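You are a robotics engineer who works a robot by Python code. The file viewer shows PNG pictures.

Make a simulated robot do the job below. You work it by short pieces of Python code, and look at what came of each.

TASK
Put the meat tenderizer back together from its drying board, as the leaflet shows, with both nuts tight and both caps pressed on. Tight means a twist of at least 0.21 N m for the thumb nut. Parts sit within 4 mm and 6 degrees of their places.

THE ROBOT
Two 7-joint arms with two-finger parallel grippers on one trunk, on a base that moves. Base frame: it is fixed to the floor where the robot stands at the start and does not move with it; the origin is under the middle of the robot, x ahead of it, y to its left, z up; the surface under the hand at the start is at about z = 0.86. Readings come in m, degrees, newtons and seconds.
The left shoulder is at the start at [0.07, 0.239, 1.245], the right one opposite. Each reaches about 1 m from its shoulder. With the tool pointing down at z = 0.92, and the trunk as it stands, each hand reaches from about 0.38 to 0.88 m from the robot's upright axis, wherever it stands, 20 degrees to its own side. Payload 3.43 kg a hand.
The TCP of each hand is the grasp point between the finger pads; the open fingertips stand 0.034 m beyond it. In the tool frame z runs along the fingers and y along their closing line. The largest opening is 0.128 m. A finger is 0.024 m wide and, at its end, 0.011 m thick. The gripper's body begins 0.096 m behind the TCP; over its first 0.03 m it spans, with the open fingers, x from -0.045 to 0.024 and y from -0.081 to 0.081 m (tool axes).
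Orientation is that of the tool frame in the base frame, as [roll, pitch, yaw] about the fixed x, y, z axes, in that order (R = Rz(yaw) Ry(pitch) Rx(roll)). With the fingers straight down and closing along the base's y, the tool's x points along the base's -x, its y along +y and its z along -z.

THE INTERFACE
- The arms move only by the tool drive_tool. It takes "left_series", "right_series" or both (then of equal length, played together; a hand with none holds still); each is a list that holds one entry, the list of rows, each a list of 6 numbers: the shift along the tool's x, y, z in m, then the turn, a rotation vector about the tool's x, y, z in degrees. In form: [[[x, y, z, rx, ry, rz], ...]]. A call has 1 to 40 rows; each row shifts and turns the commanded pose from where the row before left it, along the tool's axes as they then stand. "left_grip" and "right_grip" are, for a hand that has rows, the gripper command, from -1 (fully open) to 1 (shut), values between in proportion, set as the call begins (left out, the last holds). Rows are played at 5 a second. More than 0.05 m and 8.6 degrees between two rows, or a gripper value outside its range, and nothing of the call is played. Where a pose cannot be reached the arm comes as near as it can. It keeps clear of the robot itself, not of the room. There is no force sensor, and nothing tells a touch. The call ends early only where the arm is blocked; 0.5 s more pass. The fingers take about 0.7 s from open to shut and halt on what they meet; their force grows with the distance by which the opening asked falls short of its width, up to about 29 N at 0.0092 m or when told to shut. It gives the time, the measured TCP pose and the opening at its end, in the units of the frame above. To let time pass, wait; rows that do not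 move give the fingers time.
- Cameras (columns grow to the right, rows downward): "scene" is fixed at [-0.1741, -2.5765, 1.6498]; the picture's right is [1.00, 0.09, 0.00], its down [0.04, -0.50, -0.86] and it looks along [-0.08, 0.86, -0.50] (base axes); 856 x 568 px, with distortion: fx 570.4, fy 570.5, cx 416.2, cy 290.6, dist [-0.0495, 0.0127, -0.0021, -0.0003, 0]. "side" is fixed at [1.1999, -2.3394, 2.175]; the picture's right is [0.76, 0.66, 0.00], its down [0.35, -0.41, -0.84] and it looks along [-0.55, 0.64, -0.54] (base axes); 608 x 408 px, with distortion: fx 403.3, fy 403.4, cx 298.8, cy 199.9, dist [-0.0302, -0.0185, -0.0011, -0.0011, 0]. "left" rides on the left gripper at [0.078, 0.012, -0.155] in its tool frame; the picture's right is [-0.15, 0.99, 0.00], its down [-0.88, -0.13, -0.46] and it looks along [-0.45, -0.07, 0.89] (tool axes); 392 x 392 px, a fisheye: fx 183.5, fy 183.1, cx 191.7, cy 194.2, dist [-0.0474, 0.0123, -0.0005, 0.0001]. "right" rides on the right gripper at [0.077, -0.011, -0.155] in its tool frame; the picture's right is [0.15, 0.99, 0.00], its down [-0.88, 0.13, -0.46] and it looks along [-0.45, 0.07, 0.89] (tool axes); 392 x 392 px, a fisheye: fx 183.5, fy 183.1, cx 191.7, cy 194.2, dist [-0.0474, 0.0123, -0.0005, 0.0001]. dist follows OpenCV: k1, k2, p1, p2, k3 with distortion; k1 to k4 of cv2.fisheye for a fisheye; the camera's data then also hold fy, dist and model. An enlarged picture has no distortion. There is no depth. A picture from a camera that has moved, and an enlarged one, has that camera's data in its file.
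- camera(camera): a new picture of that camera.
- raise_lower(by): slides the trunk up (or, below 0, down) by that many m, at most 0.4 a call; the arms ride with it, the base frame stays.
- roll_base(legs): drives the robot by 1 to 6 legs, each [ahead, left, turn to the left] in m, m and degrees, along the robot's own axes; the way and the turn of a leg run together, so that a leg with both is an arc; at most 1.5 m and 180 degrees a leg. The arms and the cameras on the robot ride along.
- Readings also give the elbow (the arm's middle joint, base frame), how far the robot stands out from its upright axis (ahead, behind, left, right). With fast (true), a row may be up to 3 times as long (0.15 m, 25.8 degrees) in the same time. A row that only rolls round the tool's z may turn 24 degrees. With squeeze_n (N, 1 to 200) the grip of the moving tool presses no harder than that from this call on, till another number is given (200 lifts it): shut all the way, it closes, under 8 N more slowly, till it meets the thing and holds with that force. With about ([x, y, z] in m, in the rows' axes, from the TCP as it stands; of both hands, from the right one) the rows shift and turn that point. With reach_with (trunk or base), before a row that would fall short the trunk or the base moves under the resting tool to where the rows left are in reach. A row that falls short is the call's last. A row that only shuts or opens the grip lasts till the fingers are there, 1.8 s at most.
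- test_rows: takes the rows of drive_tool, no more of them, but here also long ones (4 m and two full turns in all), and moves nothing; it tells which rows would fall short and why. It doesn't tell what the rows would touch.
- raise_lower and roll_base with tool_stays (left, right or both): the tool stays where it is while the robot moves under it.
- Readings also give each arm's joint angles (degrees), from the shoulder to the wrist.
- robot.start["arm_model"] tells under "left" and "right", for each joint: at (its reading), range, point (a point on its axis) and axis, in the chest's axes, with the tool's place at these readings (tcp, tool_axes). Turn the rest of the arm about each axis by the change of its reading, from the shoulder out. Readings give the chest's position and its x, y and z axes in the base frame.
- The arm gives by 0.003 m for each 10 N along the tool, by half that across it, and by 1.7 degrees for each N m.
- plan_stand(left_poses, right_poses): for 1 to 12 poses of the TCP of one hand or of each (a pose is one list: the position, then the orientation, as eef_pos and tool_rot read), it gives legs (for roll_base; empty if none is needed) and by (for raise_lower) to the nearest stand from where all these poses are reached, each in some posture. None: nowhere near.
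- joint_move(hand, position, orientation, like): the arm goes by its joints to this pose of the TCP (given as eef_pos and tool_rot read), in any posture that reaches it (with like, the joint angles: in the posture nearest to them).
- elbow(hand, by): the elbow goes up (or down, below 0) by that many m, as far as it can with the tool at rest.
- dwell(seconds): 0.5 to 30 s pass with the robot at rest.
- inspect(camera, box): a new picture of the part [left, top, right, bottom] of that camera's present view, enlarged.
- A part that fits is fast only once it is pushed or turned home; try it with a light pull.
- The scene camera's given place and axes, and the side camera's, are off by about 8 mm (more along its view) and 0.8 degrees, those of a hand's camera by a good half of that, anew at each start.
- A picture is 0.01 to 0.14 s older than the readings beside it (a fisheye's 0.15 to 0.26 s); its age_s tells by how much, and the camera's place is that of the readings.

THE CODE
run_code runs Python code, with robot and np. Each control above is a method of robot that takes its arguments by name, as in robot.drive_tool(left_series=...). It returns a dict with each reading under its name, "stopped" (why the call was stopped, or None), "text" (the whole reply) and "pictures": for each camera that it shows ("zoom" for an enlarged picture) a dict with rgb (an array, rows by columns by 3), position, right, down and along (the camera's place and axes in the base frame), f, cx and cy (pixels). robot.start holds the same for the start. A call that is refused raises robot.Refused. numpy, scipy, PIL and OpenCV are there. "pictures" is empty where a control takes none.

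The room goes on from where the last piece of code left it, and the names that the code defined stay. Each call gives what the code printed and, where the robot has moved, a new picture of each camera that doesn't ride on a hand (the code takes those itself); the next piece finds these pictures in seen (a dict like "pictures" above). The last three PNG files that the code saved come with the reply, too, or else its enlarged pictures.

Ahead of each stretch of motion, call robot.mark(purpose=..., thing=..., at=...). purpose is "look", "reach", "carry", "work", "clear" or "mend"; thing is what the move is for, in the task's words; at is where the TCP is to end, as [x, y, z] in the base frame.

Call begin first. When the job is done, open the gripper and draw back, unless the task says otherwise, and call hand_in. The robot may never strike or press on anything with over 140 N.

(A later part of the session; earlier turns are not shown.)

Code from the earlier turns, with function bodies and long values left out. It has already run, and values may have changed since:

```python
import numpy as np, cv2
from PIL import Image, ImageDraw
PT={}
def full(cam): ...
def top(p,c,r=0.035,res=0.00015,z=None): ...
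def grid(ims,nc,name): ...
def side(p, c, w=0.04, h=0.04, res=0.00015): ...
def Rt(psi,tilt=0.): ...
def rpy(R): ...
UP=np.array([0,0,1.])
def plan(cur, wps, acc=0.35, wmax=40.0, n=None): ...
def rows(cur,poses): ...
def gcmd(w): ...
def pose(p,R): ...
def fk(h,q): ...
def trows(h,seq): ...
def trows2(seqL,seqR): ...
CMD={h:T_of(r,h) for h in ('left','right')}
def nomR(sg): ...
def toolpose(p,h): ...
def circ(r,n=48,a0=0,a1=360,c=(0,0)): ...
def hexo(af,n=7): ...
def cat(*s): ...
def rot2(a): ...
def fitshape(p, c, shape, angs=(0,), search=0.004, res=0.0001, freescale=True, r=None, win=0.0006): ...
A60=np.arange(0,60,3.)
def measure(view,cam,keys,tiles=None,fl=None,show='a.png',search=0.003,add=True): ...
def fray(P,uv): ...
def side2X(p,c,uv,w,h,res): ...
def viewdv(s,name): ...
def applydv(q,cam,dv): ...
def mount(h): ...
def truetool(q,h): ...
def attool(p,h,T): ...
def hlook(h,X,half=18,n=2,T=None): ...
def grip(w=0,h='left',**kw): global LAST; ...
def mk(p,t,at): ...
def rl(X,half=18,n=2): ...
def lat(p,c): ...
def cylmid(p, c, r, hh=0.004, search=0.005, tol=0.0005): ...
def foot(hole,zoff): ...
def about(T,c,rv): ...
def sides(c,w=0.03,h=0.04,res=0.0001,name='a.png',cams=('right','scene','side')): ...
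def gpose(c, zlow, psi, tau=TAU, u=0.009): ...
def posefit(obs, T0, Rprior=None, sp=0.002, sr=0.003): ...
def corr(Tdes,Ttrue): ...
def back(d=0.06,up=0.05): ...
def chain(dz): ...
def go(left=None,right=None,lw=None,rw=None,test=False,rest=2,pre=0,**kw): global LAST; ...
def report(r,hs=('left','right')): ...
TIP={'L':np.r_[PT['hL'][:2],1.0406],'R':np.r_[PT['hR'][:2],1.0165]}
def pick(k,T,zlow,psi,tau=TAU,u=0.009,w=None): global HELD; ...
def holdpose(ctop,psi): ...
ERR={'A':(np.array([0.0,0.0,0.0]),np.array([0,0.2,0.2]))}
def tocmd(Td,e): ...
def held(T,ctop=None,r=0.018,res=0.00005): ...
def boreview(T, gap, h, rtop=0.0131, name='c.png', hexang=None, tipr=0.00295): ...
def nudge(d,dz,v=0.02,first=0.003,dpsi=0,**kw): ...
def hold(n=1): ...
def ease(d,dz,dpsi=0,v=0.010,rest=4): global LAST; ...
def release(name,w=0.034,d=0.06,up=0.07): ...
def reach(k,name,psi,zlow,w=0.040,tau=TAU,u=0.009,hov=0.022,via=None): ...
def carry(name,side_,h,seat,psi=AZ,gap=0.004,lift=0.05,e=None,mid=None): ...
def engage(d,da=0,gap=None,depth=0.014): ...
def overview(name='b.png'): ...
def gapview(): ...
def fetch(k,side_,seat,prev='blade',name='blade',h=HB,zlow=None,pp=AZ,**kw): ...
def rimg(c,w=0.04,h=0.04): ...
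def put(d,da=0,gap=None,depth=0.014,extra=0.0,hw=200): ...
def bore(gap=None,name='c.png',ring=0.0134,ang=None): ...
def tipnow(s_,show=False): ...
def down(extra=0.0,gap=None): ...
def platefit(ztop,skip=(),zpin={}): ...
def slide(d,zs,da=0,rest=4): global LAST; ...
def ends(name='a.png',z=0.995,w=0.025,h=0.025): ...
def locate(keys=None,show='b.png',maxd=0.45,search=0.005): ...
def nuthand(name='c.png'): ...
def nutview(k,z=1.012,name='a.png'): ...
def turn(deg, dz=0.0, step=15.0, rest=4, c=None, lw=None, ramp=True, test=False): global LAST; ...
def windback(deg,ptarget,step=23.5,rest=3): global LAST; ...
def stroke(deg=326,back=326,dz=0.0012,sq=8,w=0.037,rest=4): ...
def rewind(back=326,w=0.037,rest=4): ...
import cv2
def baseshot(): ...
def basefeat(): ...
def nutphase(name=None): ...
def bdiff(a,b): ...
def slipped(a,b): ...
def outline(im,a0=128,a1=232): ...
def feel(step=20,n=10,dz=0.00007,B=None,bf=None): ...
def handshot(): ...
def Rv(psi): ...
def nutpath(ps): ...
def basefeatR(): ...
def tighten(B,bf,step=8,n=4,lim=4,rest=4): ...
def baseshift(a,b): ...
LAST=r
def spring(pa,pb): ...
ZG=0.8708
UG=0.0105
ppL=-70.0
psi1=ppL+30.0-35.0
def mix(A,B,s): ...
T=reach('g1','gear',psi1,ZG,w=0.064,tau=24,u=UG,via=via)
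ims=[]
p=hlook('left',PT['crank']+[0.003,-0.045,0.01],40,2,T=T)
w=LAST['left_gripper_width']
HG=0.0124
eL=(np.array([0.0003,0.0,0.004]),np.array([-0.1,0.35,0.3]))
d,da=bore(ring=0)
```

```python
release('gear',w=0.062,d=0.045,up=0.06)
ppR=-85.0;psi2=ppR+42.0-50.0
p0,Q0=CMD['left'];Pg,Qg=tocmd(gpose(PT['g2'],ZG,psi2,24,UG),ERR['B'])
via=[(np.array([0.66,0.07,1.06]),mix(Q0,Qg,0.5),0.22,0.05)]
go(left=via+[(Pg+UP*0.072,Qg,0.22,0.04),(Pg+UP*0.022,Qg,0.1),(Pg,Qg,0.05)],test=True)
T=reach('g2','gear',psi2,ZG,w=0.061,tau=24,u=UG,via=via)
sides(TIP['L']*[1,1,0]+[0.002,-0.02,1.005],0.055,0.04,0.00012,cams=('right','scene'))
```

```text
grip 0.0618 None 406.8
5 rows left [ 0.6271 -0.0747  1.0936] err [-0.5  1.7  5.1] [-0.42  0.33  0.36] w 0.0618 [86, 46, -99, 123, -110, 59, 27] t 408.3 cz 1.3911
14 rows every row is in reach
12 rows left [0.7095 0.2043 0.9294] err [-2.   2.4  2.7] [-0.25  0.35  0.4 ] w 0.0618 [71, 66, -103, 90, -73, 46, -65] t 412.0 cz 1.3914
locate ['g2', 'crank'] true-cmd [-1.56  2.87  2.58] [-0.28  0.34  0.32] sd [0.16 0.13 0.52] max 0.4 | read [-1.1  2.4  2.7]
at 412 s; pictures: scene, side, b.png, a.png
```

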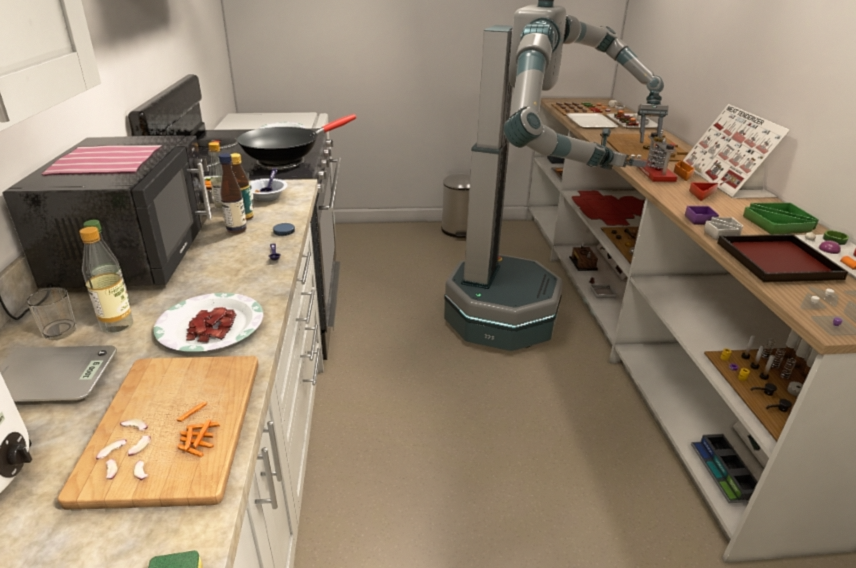

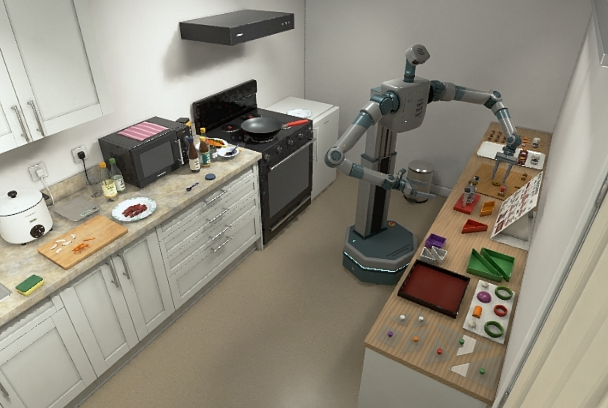

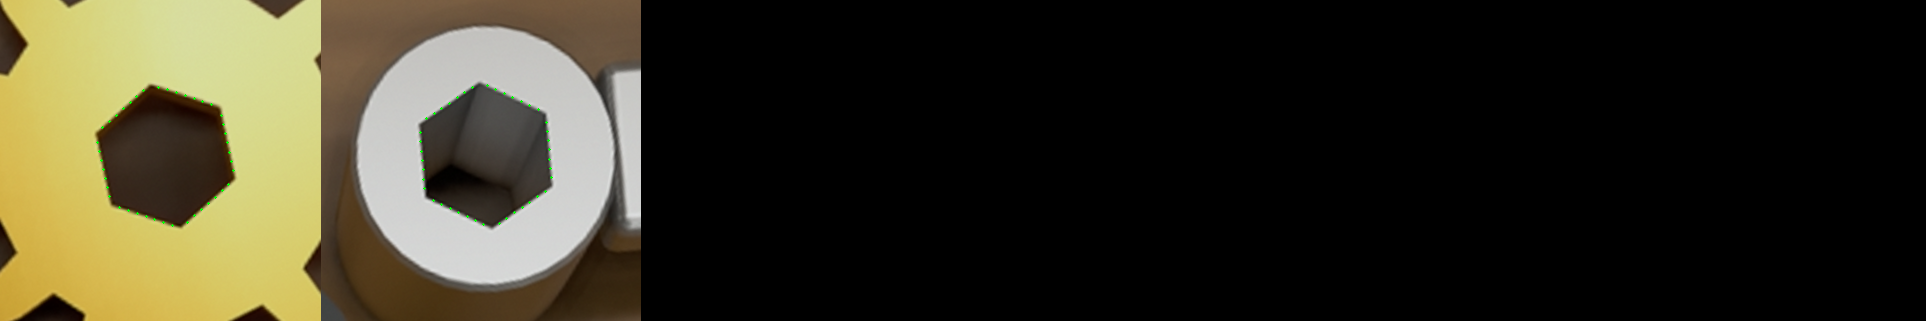

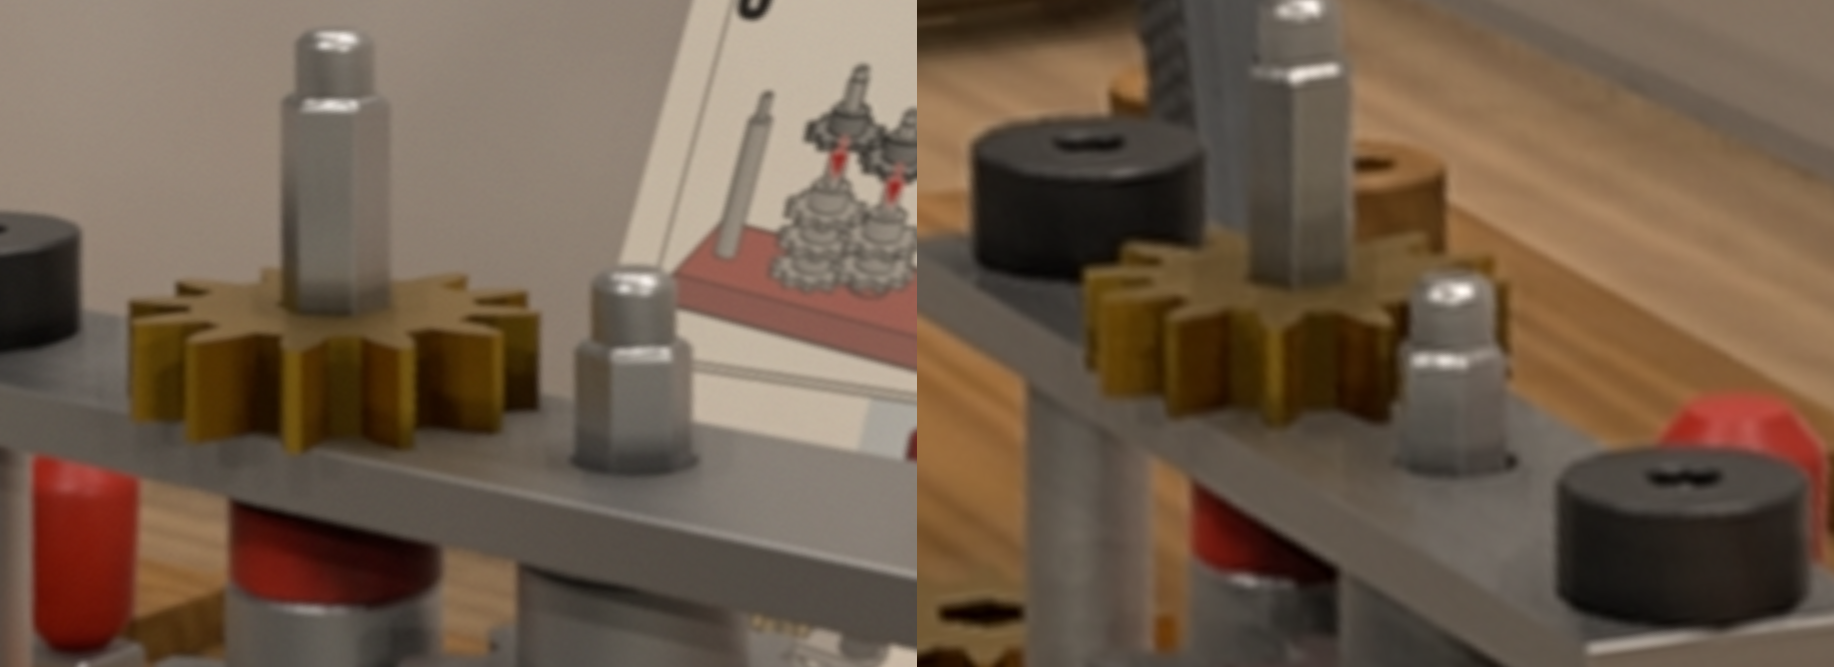

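```python
pick('g2',T,ZG,psi2,24,UG)
w=LAST['left_gripper_width'];assert 0.046<w<0.0515,w
eR=(np.array([0.0005,0.0008,0.004]),np.array([-0.35,0.33,0.25]))
carry('gear','R',HG,0.9945,psi=ppR,e=eR)
d,da=bore(ring=0);gapview();print(d,da)
Tc=CMD['left'];c=Tc[0]+Tc[1]@HELD['c'];m=c+np.array([-0.002,0.022,0])
p=hlook('left',m-UP*0.012,42,2,T=Tc)
grid([top(p,m,0.05,0.000125),top(p,m-UP*(HG+0.004+0.0096),0.05,0.000125)],2,'b.png')
```

```text
3 rows left [0.7097 0.2001 0.9066] err [-1.6  0.8  2.4] [-0.28  0.34  0.32] w 0.0618 [68, 64, -103, 88, -73, 45, -67] t 413.1 cz 1.3914
grip 0.0498 None 414.0
17 rows left [ 0.65   -0.1619  1.0582] err [0.6 0.7 4. ] [-0.13  0.07  0.37] w 0.0498 [85, 33, -101, 108, -102, 53, 7] t 419.0 cz 1.3917
 | bore [-0.01  1.08] ang 49.6 sc 0.999 inl 1.00
tip-bore [ 0.48 -0.88] sc 1.018 inl 0.54 | hex-bore [1.26 0.12] ang 47.6 inl 0.52
[0.0013 0.0001] -1.9981234282294835
at 419 s; pictures: scene, side, c.png, a.png, b.png
```

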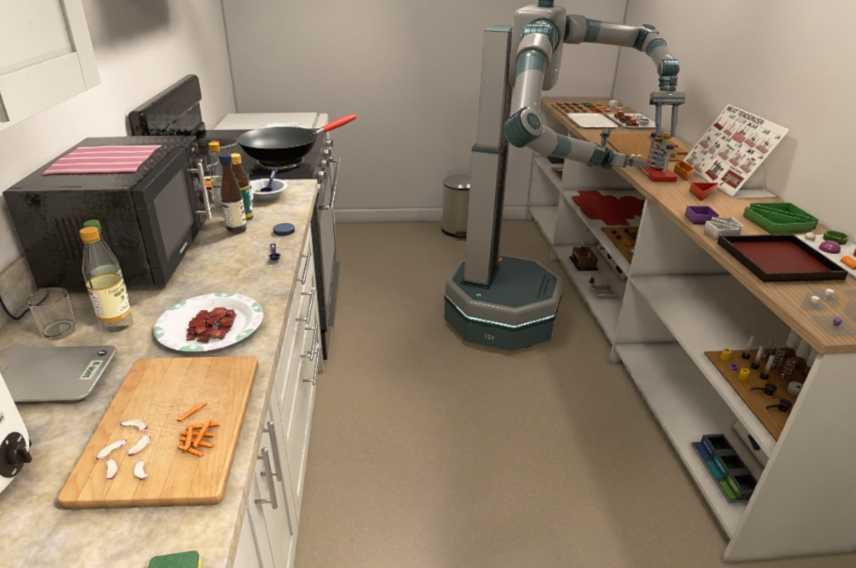

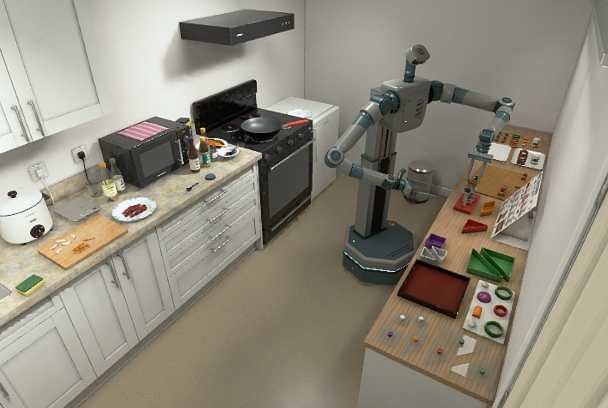

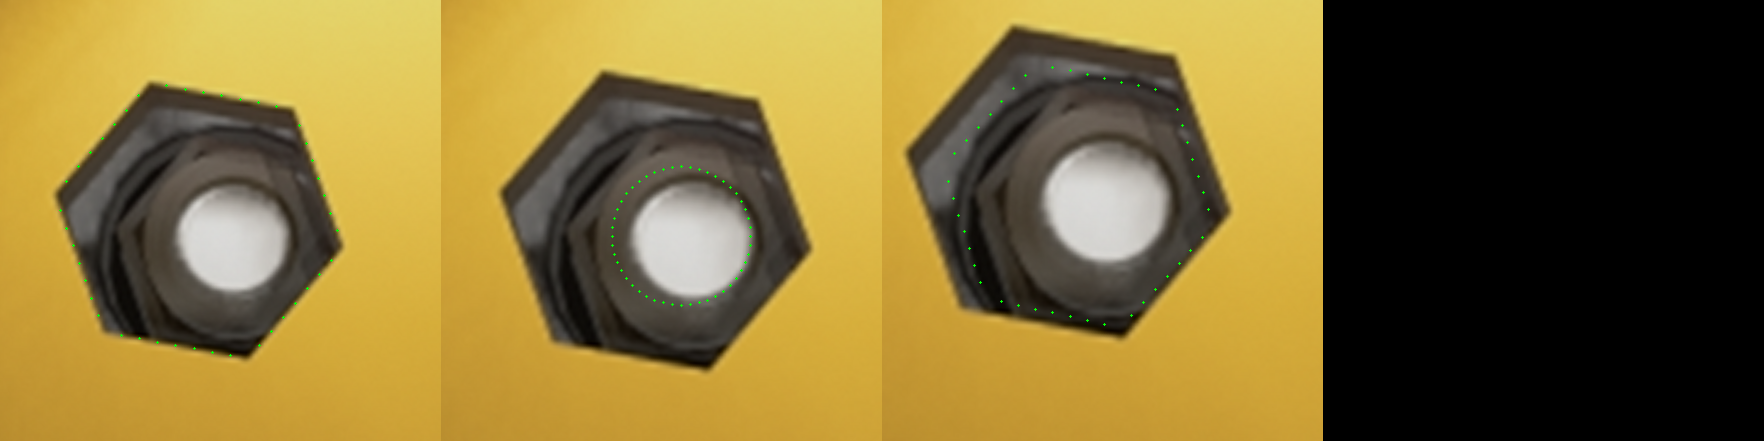

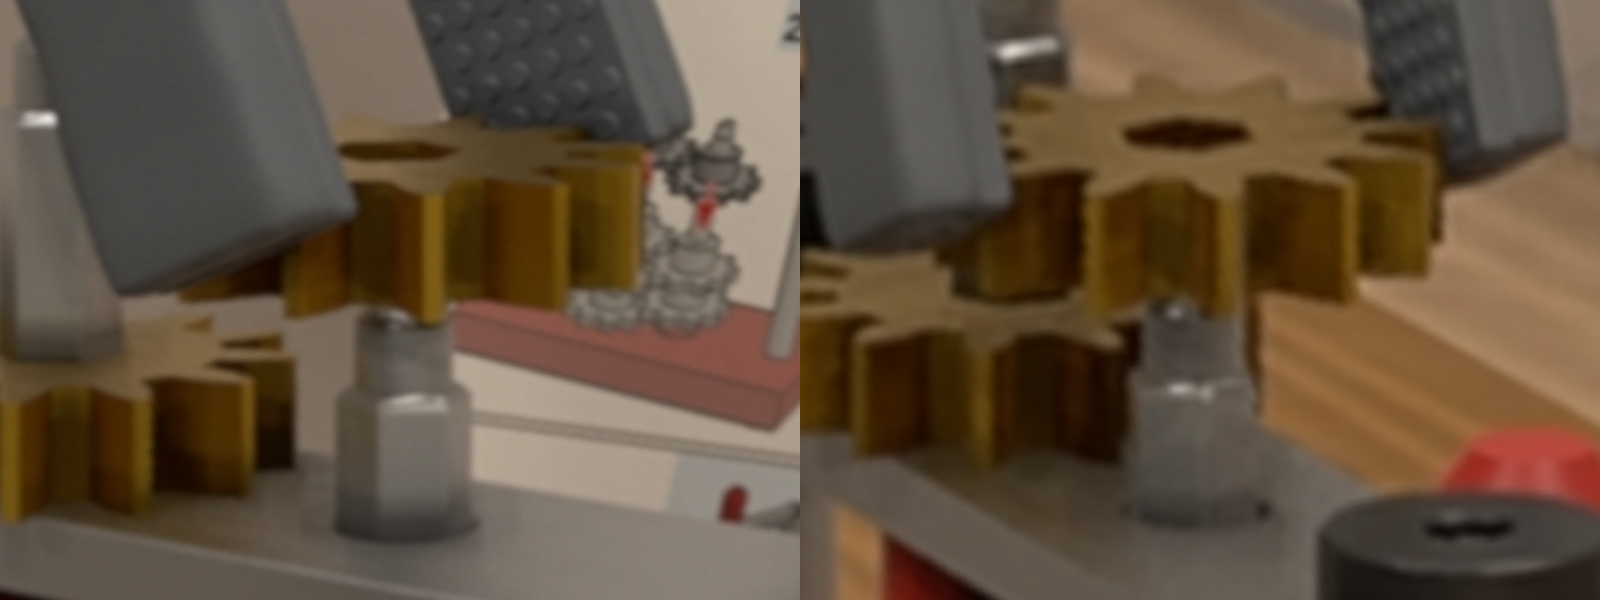

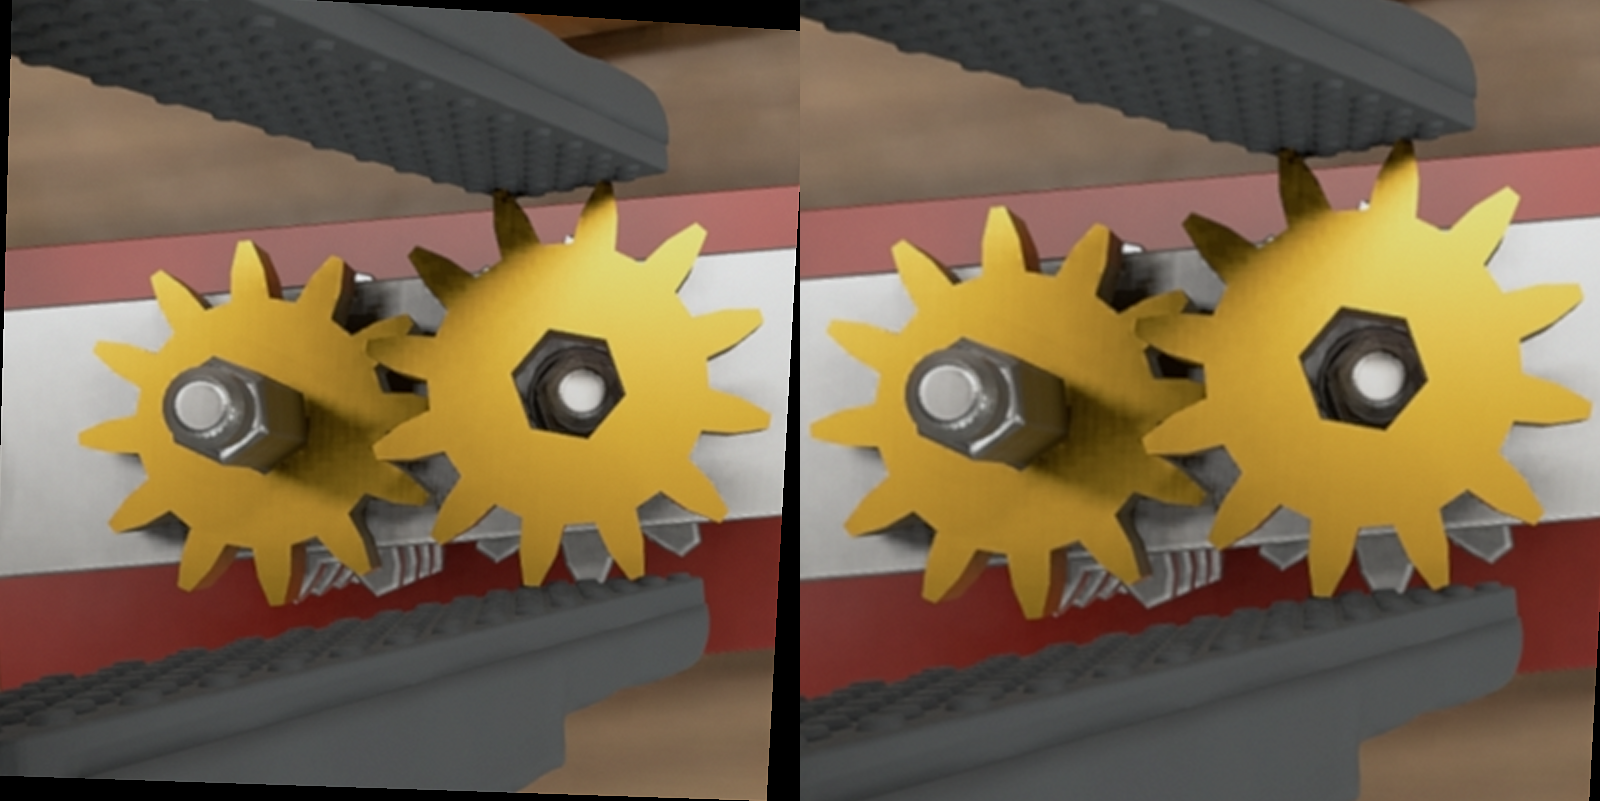

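```python
p=hlook('left',c,10,6,T=Tc);ct=c-UP*(HG+0.004+0.0097)
cc=ct+np.array([0.0002,-0.00125,0]);im=top(p,cc,0.011,0.000025);im=np.clip((im.astype(float)-20)*2.6,0,255).astype(np.uint8).copy()
im2=im.copy()
for k in range(6):
    a=np.radians(50+30+60*k);b=np.radians(50+30+60*(k+1));R_=0.006/np.cos(np.pi/6)/0.000025
    cv2.line(im2,(int(440-R_*np.sin(a)),int(440-R_*np.cos(a))),(int(440-R_*np.sin(b)),int(440-R_*np.cos(b))),(0,255,0),1)
grid([im,im2],2,'c.png')
bb=fitshape(p,c,hexo(0.0127),A60,search=0.002,res=0.00005,r=0.011,win=0.00015);print((bb['c']-c)*1e3,bb['ang'])
```

```text
[-0.0222  1.0842  0.    ] 49.482402085827516
at 419 s; pictures: c.png
```

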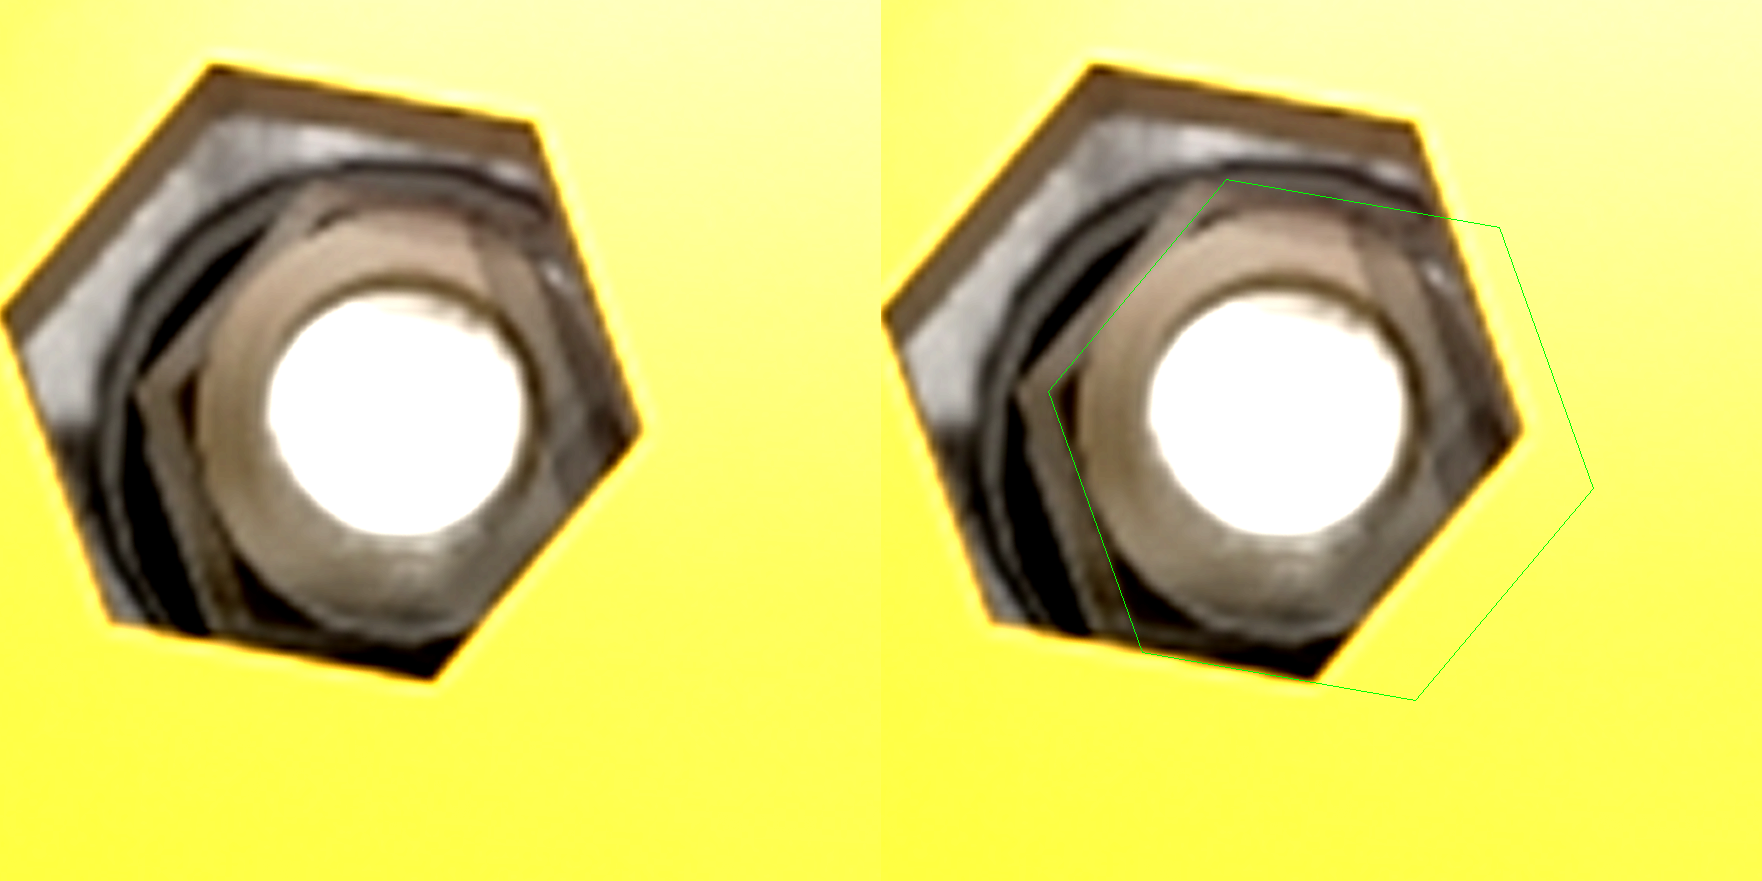

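```python
put(np.array([0.0003,-0.0014]),0.3,gap=0.0035,extra=0.0004)
Tc=CMD['left'];c=Tc[0]+Tc[1]@HELD['c'];m=c+np.array([-0.002,0.022,0])
p=hlook('left',m,42,2,T=Tc);grid([top(p,m,0.05,0.000125)],1,'b.png')
```

```text
left [ 0.6507 -0.1628  1.0413] err [1.  1.2 4.6] [-0.03  0.08  0.67] w 0.0498 [85, 33, -103, 107, -103, 52, 8] t 421.3 cz 1.3866
sank 18.4 of 17.5 mm, match 0.78
2 rows left [ 0.6503 -0.1634  1.0328] err [0.6 0.6 3.7] [-0.03  0.08  0.67] w 0.0498 [84, 33, -103, 107, -103, 51, 8] t 422.4 cz 1.3866
at 422 s; pictures: scene, side, a.png, b.png
```

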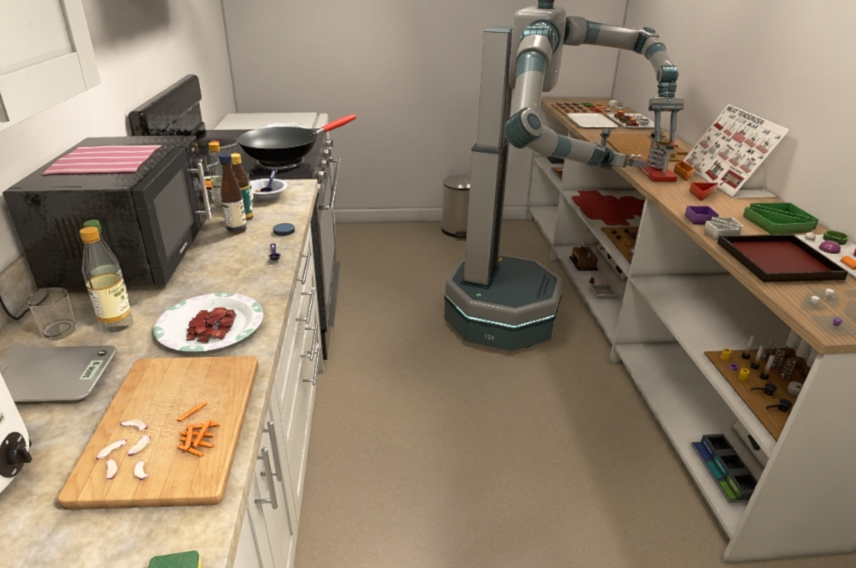

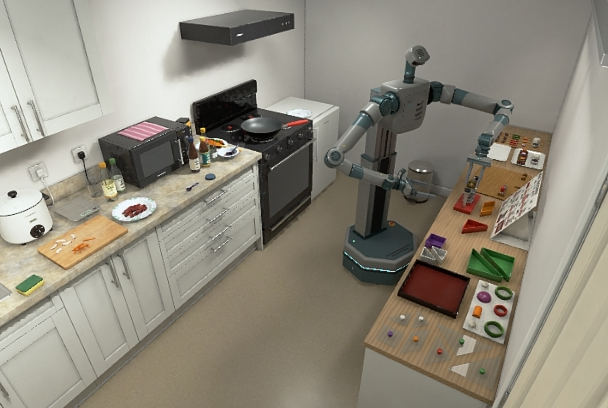

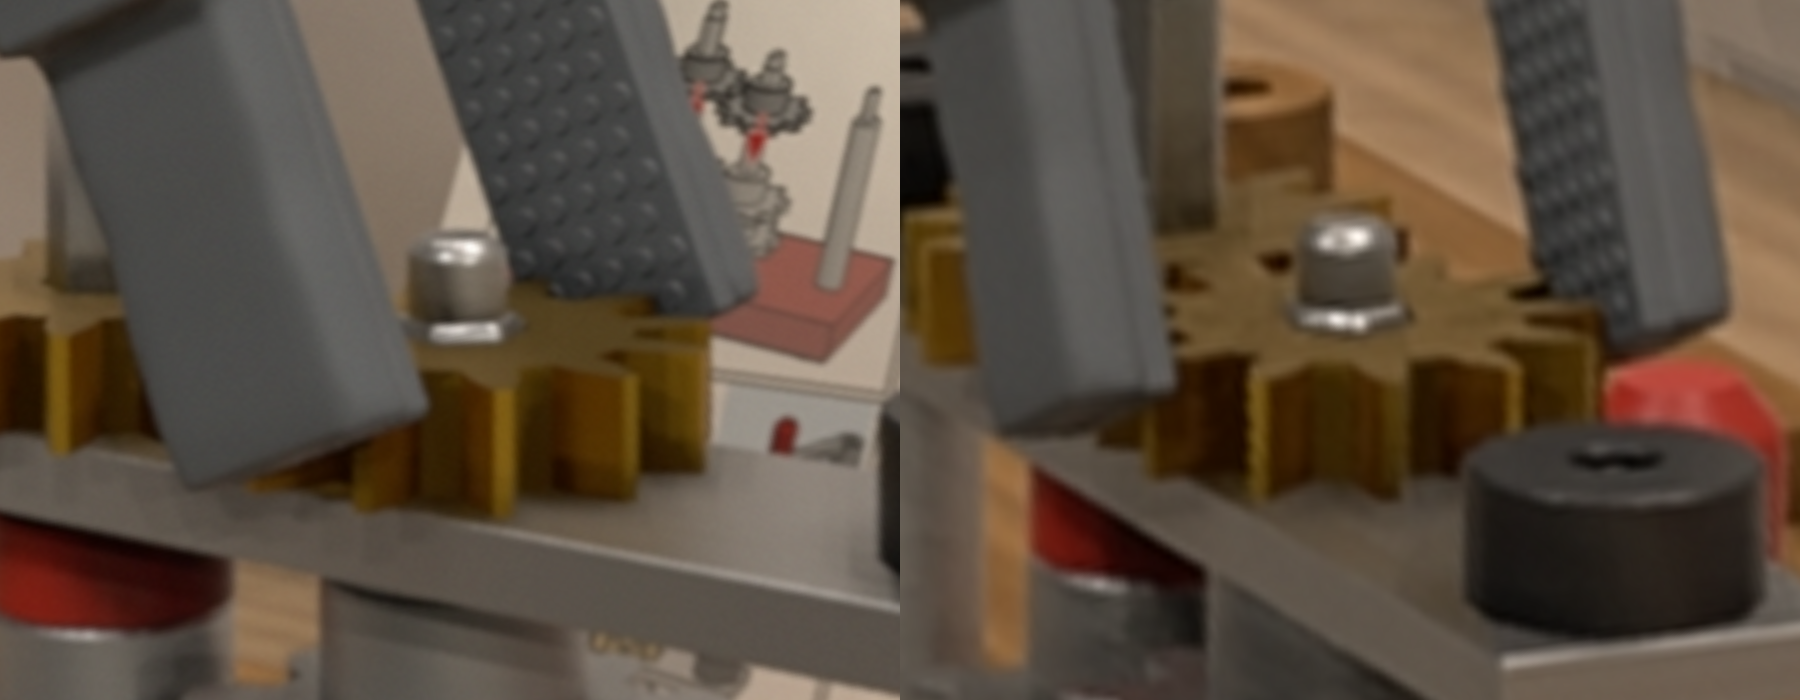

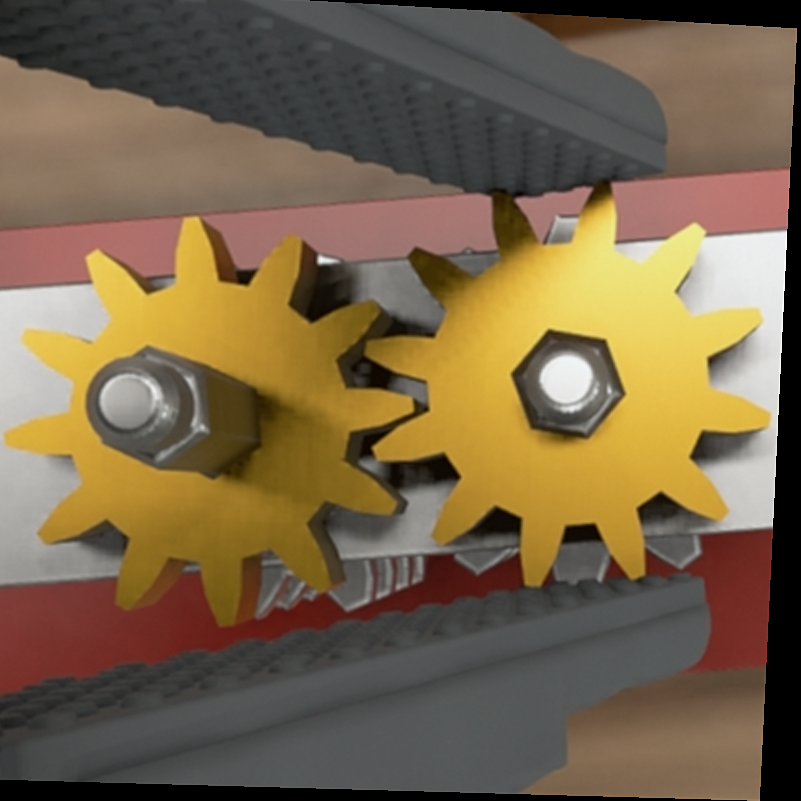

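```python
release('gear',w=0.061,d=0.03,up=0.065)
ZC=0.873;psiC=95.0;ppC=-25.0
p0,Q0=CMD['left'];Pg,Qg=tocmd(gpose(PT['crank'],ZC,psiC,24,0.009),ERR['B'])
def Rb(psi,tau=24): return tocmd((np.zeros(3),Rt(psi,tau)),ERR['B'])[1]
via=[(np.array([0.66,-0.03,1.10]),Rb(-30),0.22,0.04),(np.array([0.72,0.10,1.05]),Rb(45),0.22,0.04)]
go(left=via+[(Pg+UP*0.078,Qg,0.22,0.04),(Pg+UP*0.028,Qg,0.1),(Pg,Qg,0.05)],test=True)
print(Pg)
```

```text
grip 0.0607 None 423.0
4 rows left [ 0.6469 -0.1329  1.0972] err [-0.2  1.2  3.1] [-0.04  0.17  0.53] w 0.0607 [90, 38, -101, 112, -97, 55, 7] t 424.4 cz 1.3871
29 rows every row is in reach
[0.7714 0.1551 0.9069]
at 424 s; pictures: scene, side
```

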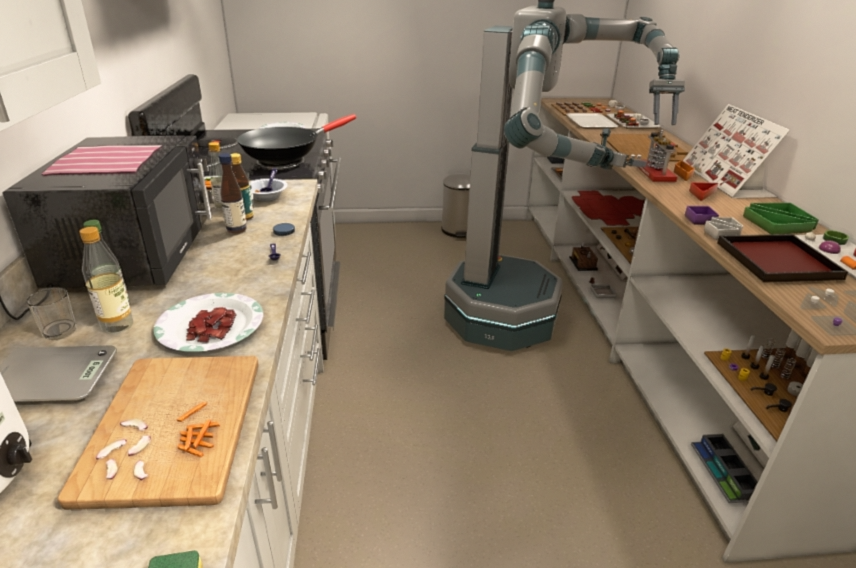

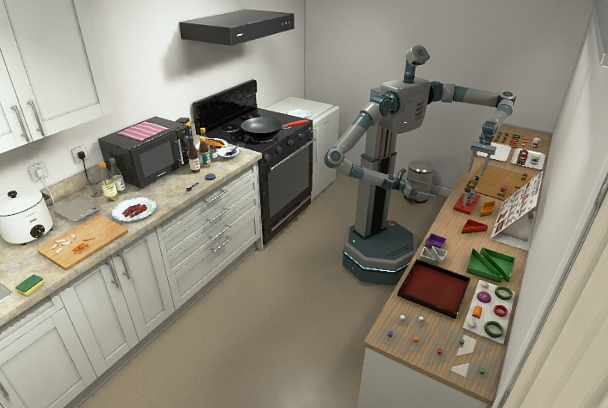

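```python
T=reach('crank','crank',psiC,ZC,w=0.040,tau=24,u=0.009,hov=0.028,via=via)
p=hlook('left',PT['crank']+[0,-0.02,0],45,2,T=T);Image.fromarray(top(p,PT['crank']+[0,-0.02,0],0.05,0.000125)).save('c.png')
sides(TIP['L']*[1,1,0]+[0.002,-0.02,1.005],0.055,0.04,0.00012,cams=('right','scene'))
```

```text
27 rows left [0.7707 0.1568 0.9374] err [-0.7  1.7  2.5] [-0.13  0.18  0.12] w 0.0399 [69, 40, -92, 80, -114, 93, 153] t 430.6 cz 1.3875
locate ['crank'] true-cmd [-1.17  3.36  2.15] [-0.08  0.18  0.08] sd [0.16 0.15 0.9 ] max 0.1 | read [-1.4  2.9  2.2]
at 431 s; pictures: scene, side, b.png, c.png, a.png
```

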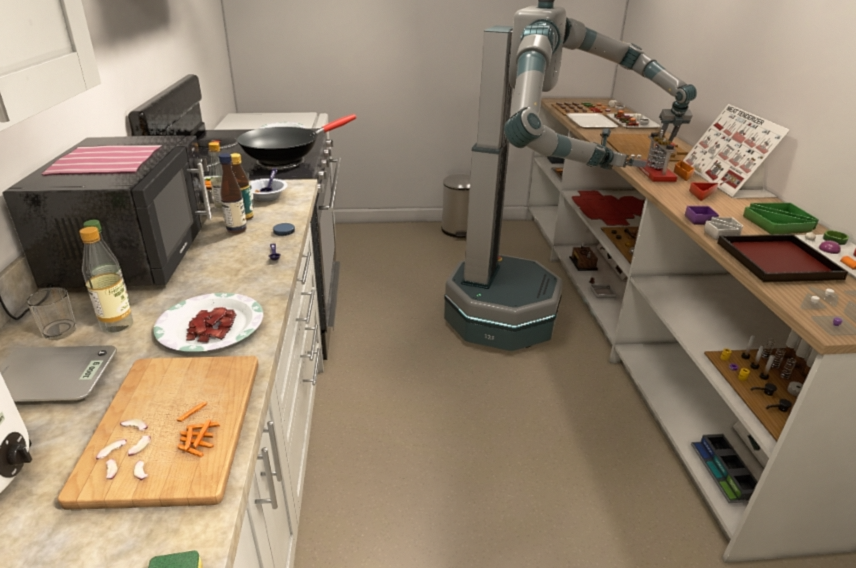

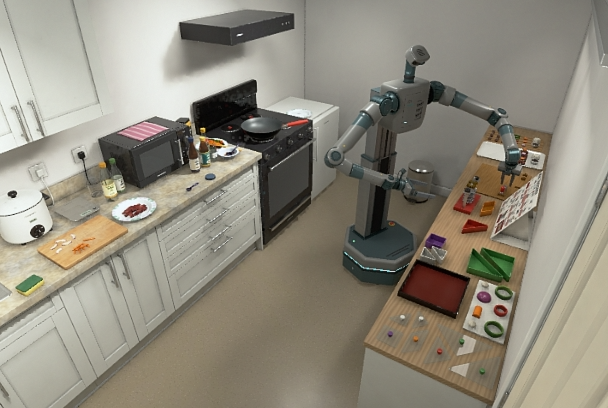

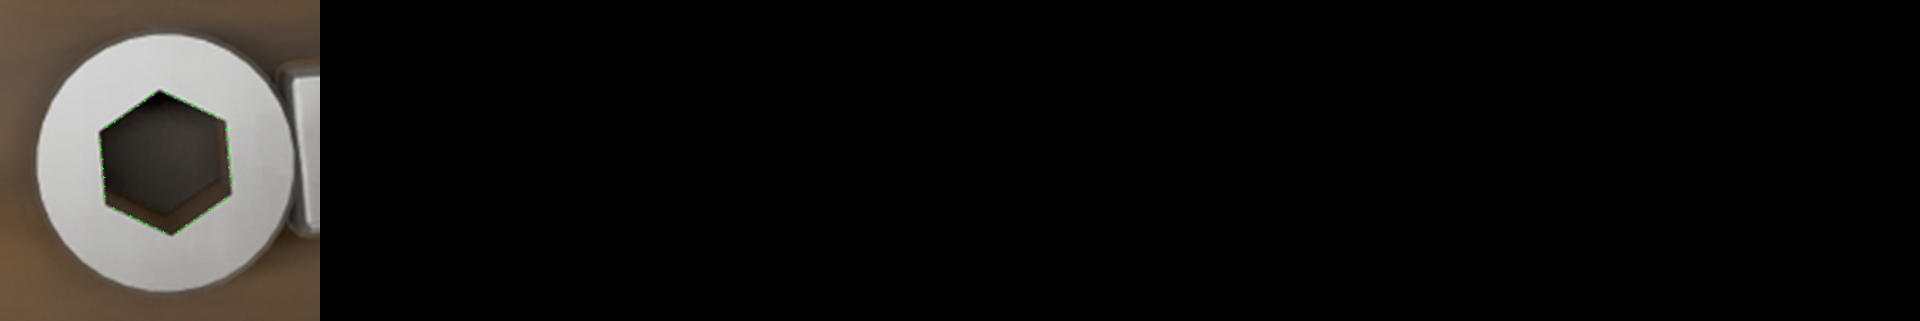

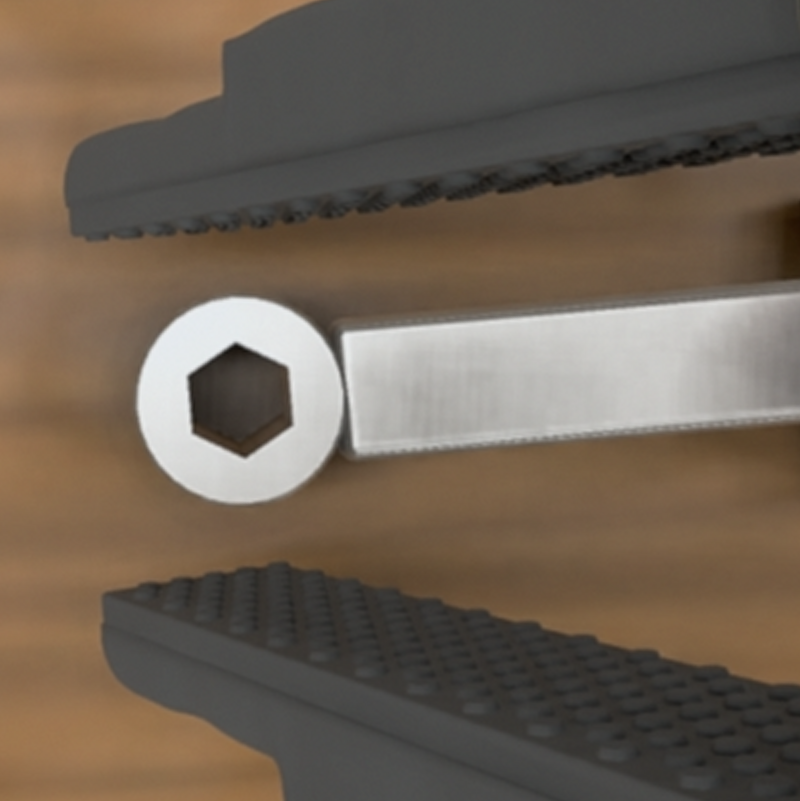

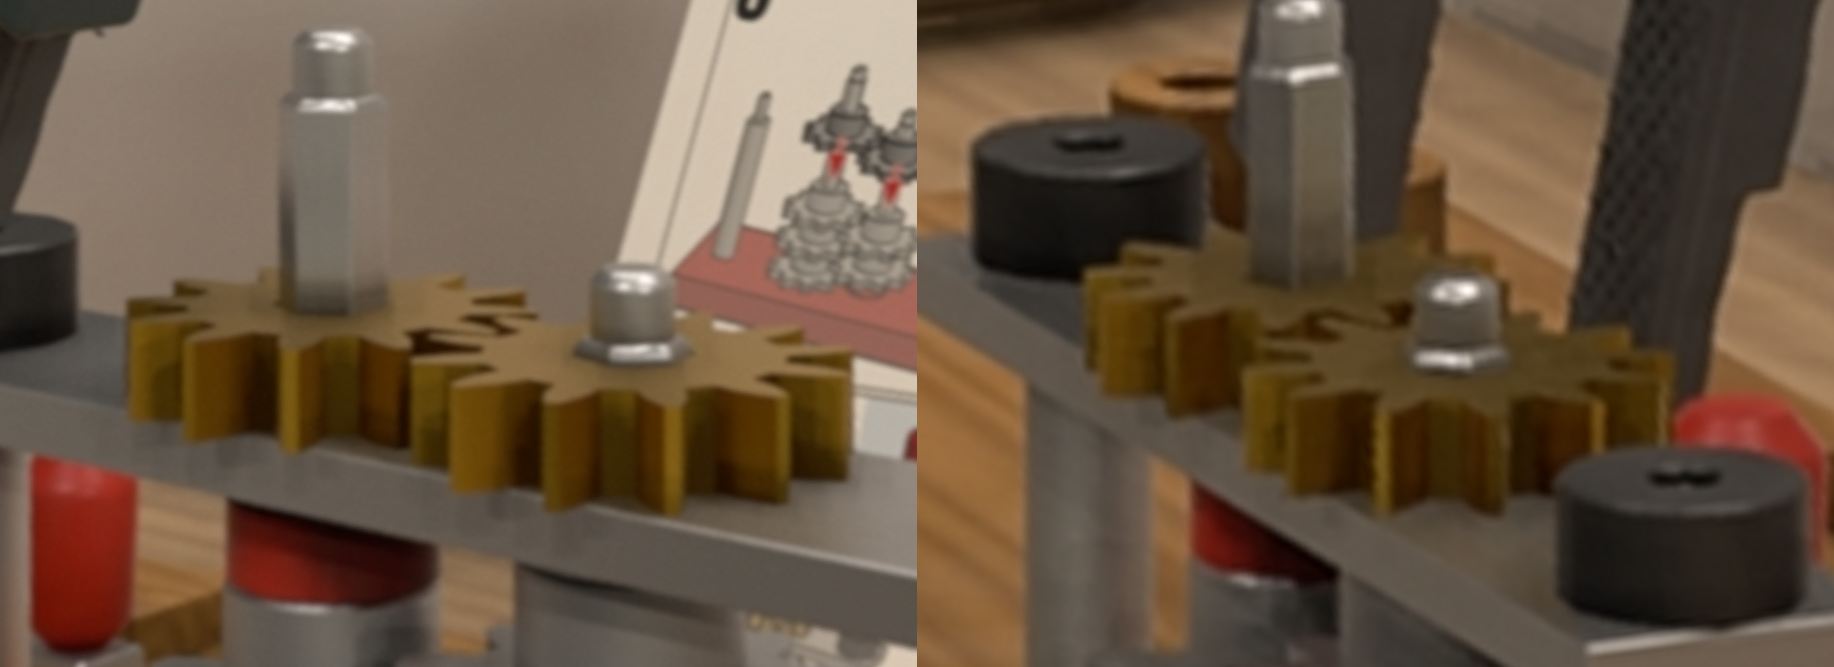

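```python
pick('crank',T,ZC,psiC,24,0.009)
w=LAST['left_gripper_width'];assert 0.023<w<0.027,w
HC=0.0245;gap=0.004
eC=(np.array([0.0006,0.0008,0.004]),np.array([-0.2,0.33,0.25]))
Hh,Qh=tocmd(holdpose(TIP['L']+[0,0,HC+gap],ppC),eC);HELD.update(pp=ppC,h=HC,side='L',seat=1.0069,gap=gap,name='crank')
p0,Q0=CMD['left']
wl=[(p0+UP*0.06,Q0,0.1,0.03),(np.array([0.725,0.085,1.065]),Rb(48),0.2,0.05),(np.array([0.66,-0.04,1.098]),Rb(-5),0.18,0.04),(Hh+UP*0.014,Qh,0.15,0.012),(Hh,Qh,0.06)]
go(left=wl,test=True)
mk('carry','crank',Hh-UP*(TIP['L'][2]+gap-1.0069))
go(left=wl,rest=5)
d,da=bore(ring=0);print(d,da)
sides(TIP['L']+[-0.03,0.015,0.012],0.075,0.05,0.00016,cams=('right','scene'))
```

```text
4 rows left [0.7697 0.1537 0.908 ] err [-1.1  1.7  1.2] [0.12 0.2  0.38] w 0.0399 [68, 38, -94, 77, -114, 90, 154] t 431.9 cz 1.3867
grip 0.0258 None 432.4
21 rows every row is in reach
21 rows left [ 0.6384 -0.1236  1.0845] err [0.2 0.8 3.9] [-0.2   0.33  0.15] w 0.0258 [86, 31, -99, 123, -123, 79, 86] t 437.7 cz 1.3816
 | bore [ 0.67 -0.22] ang 34.4 sc 1.003 inl 1.00
tip-bore [0.07 0.33] sc 1.000 inl 0.94 | hex-bore [0.07 0.33] ang 35.2 inl 0.62
[0.0001 0.0003] 0.7879918347202874
at 438 s; pictures: scene, side, c.png, a.png
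```

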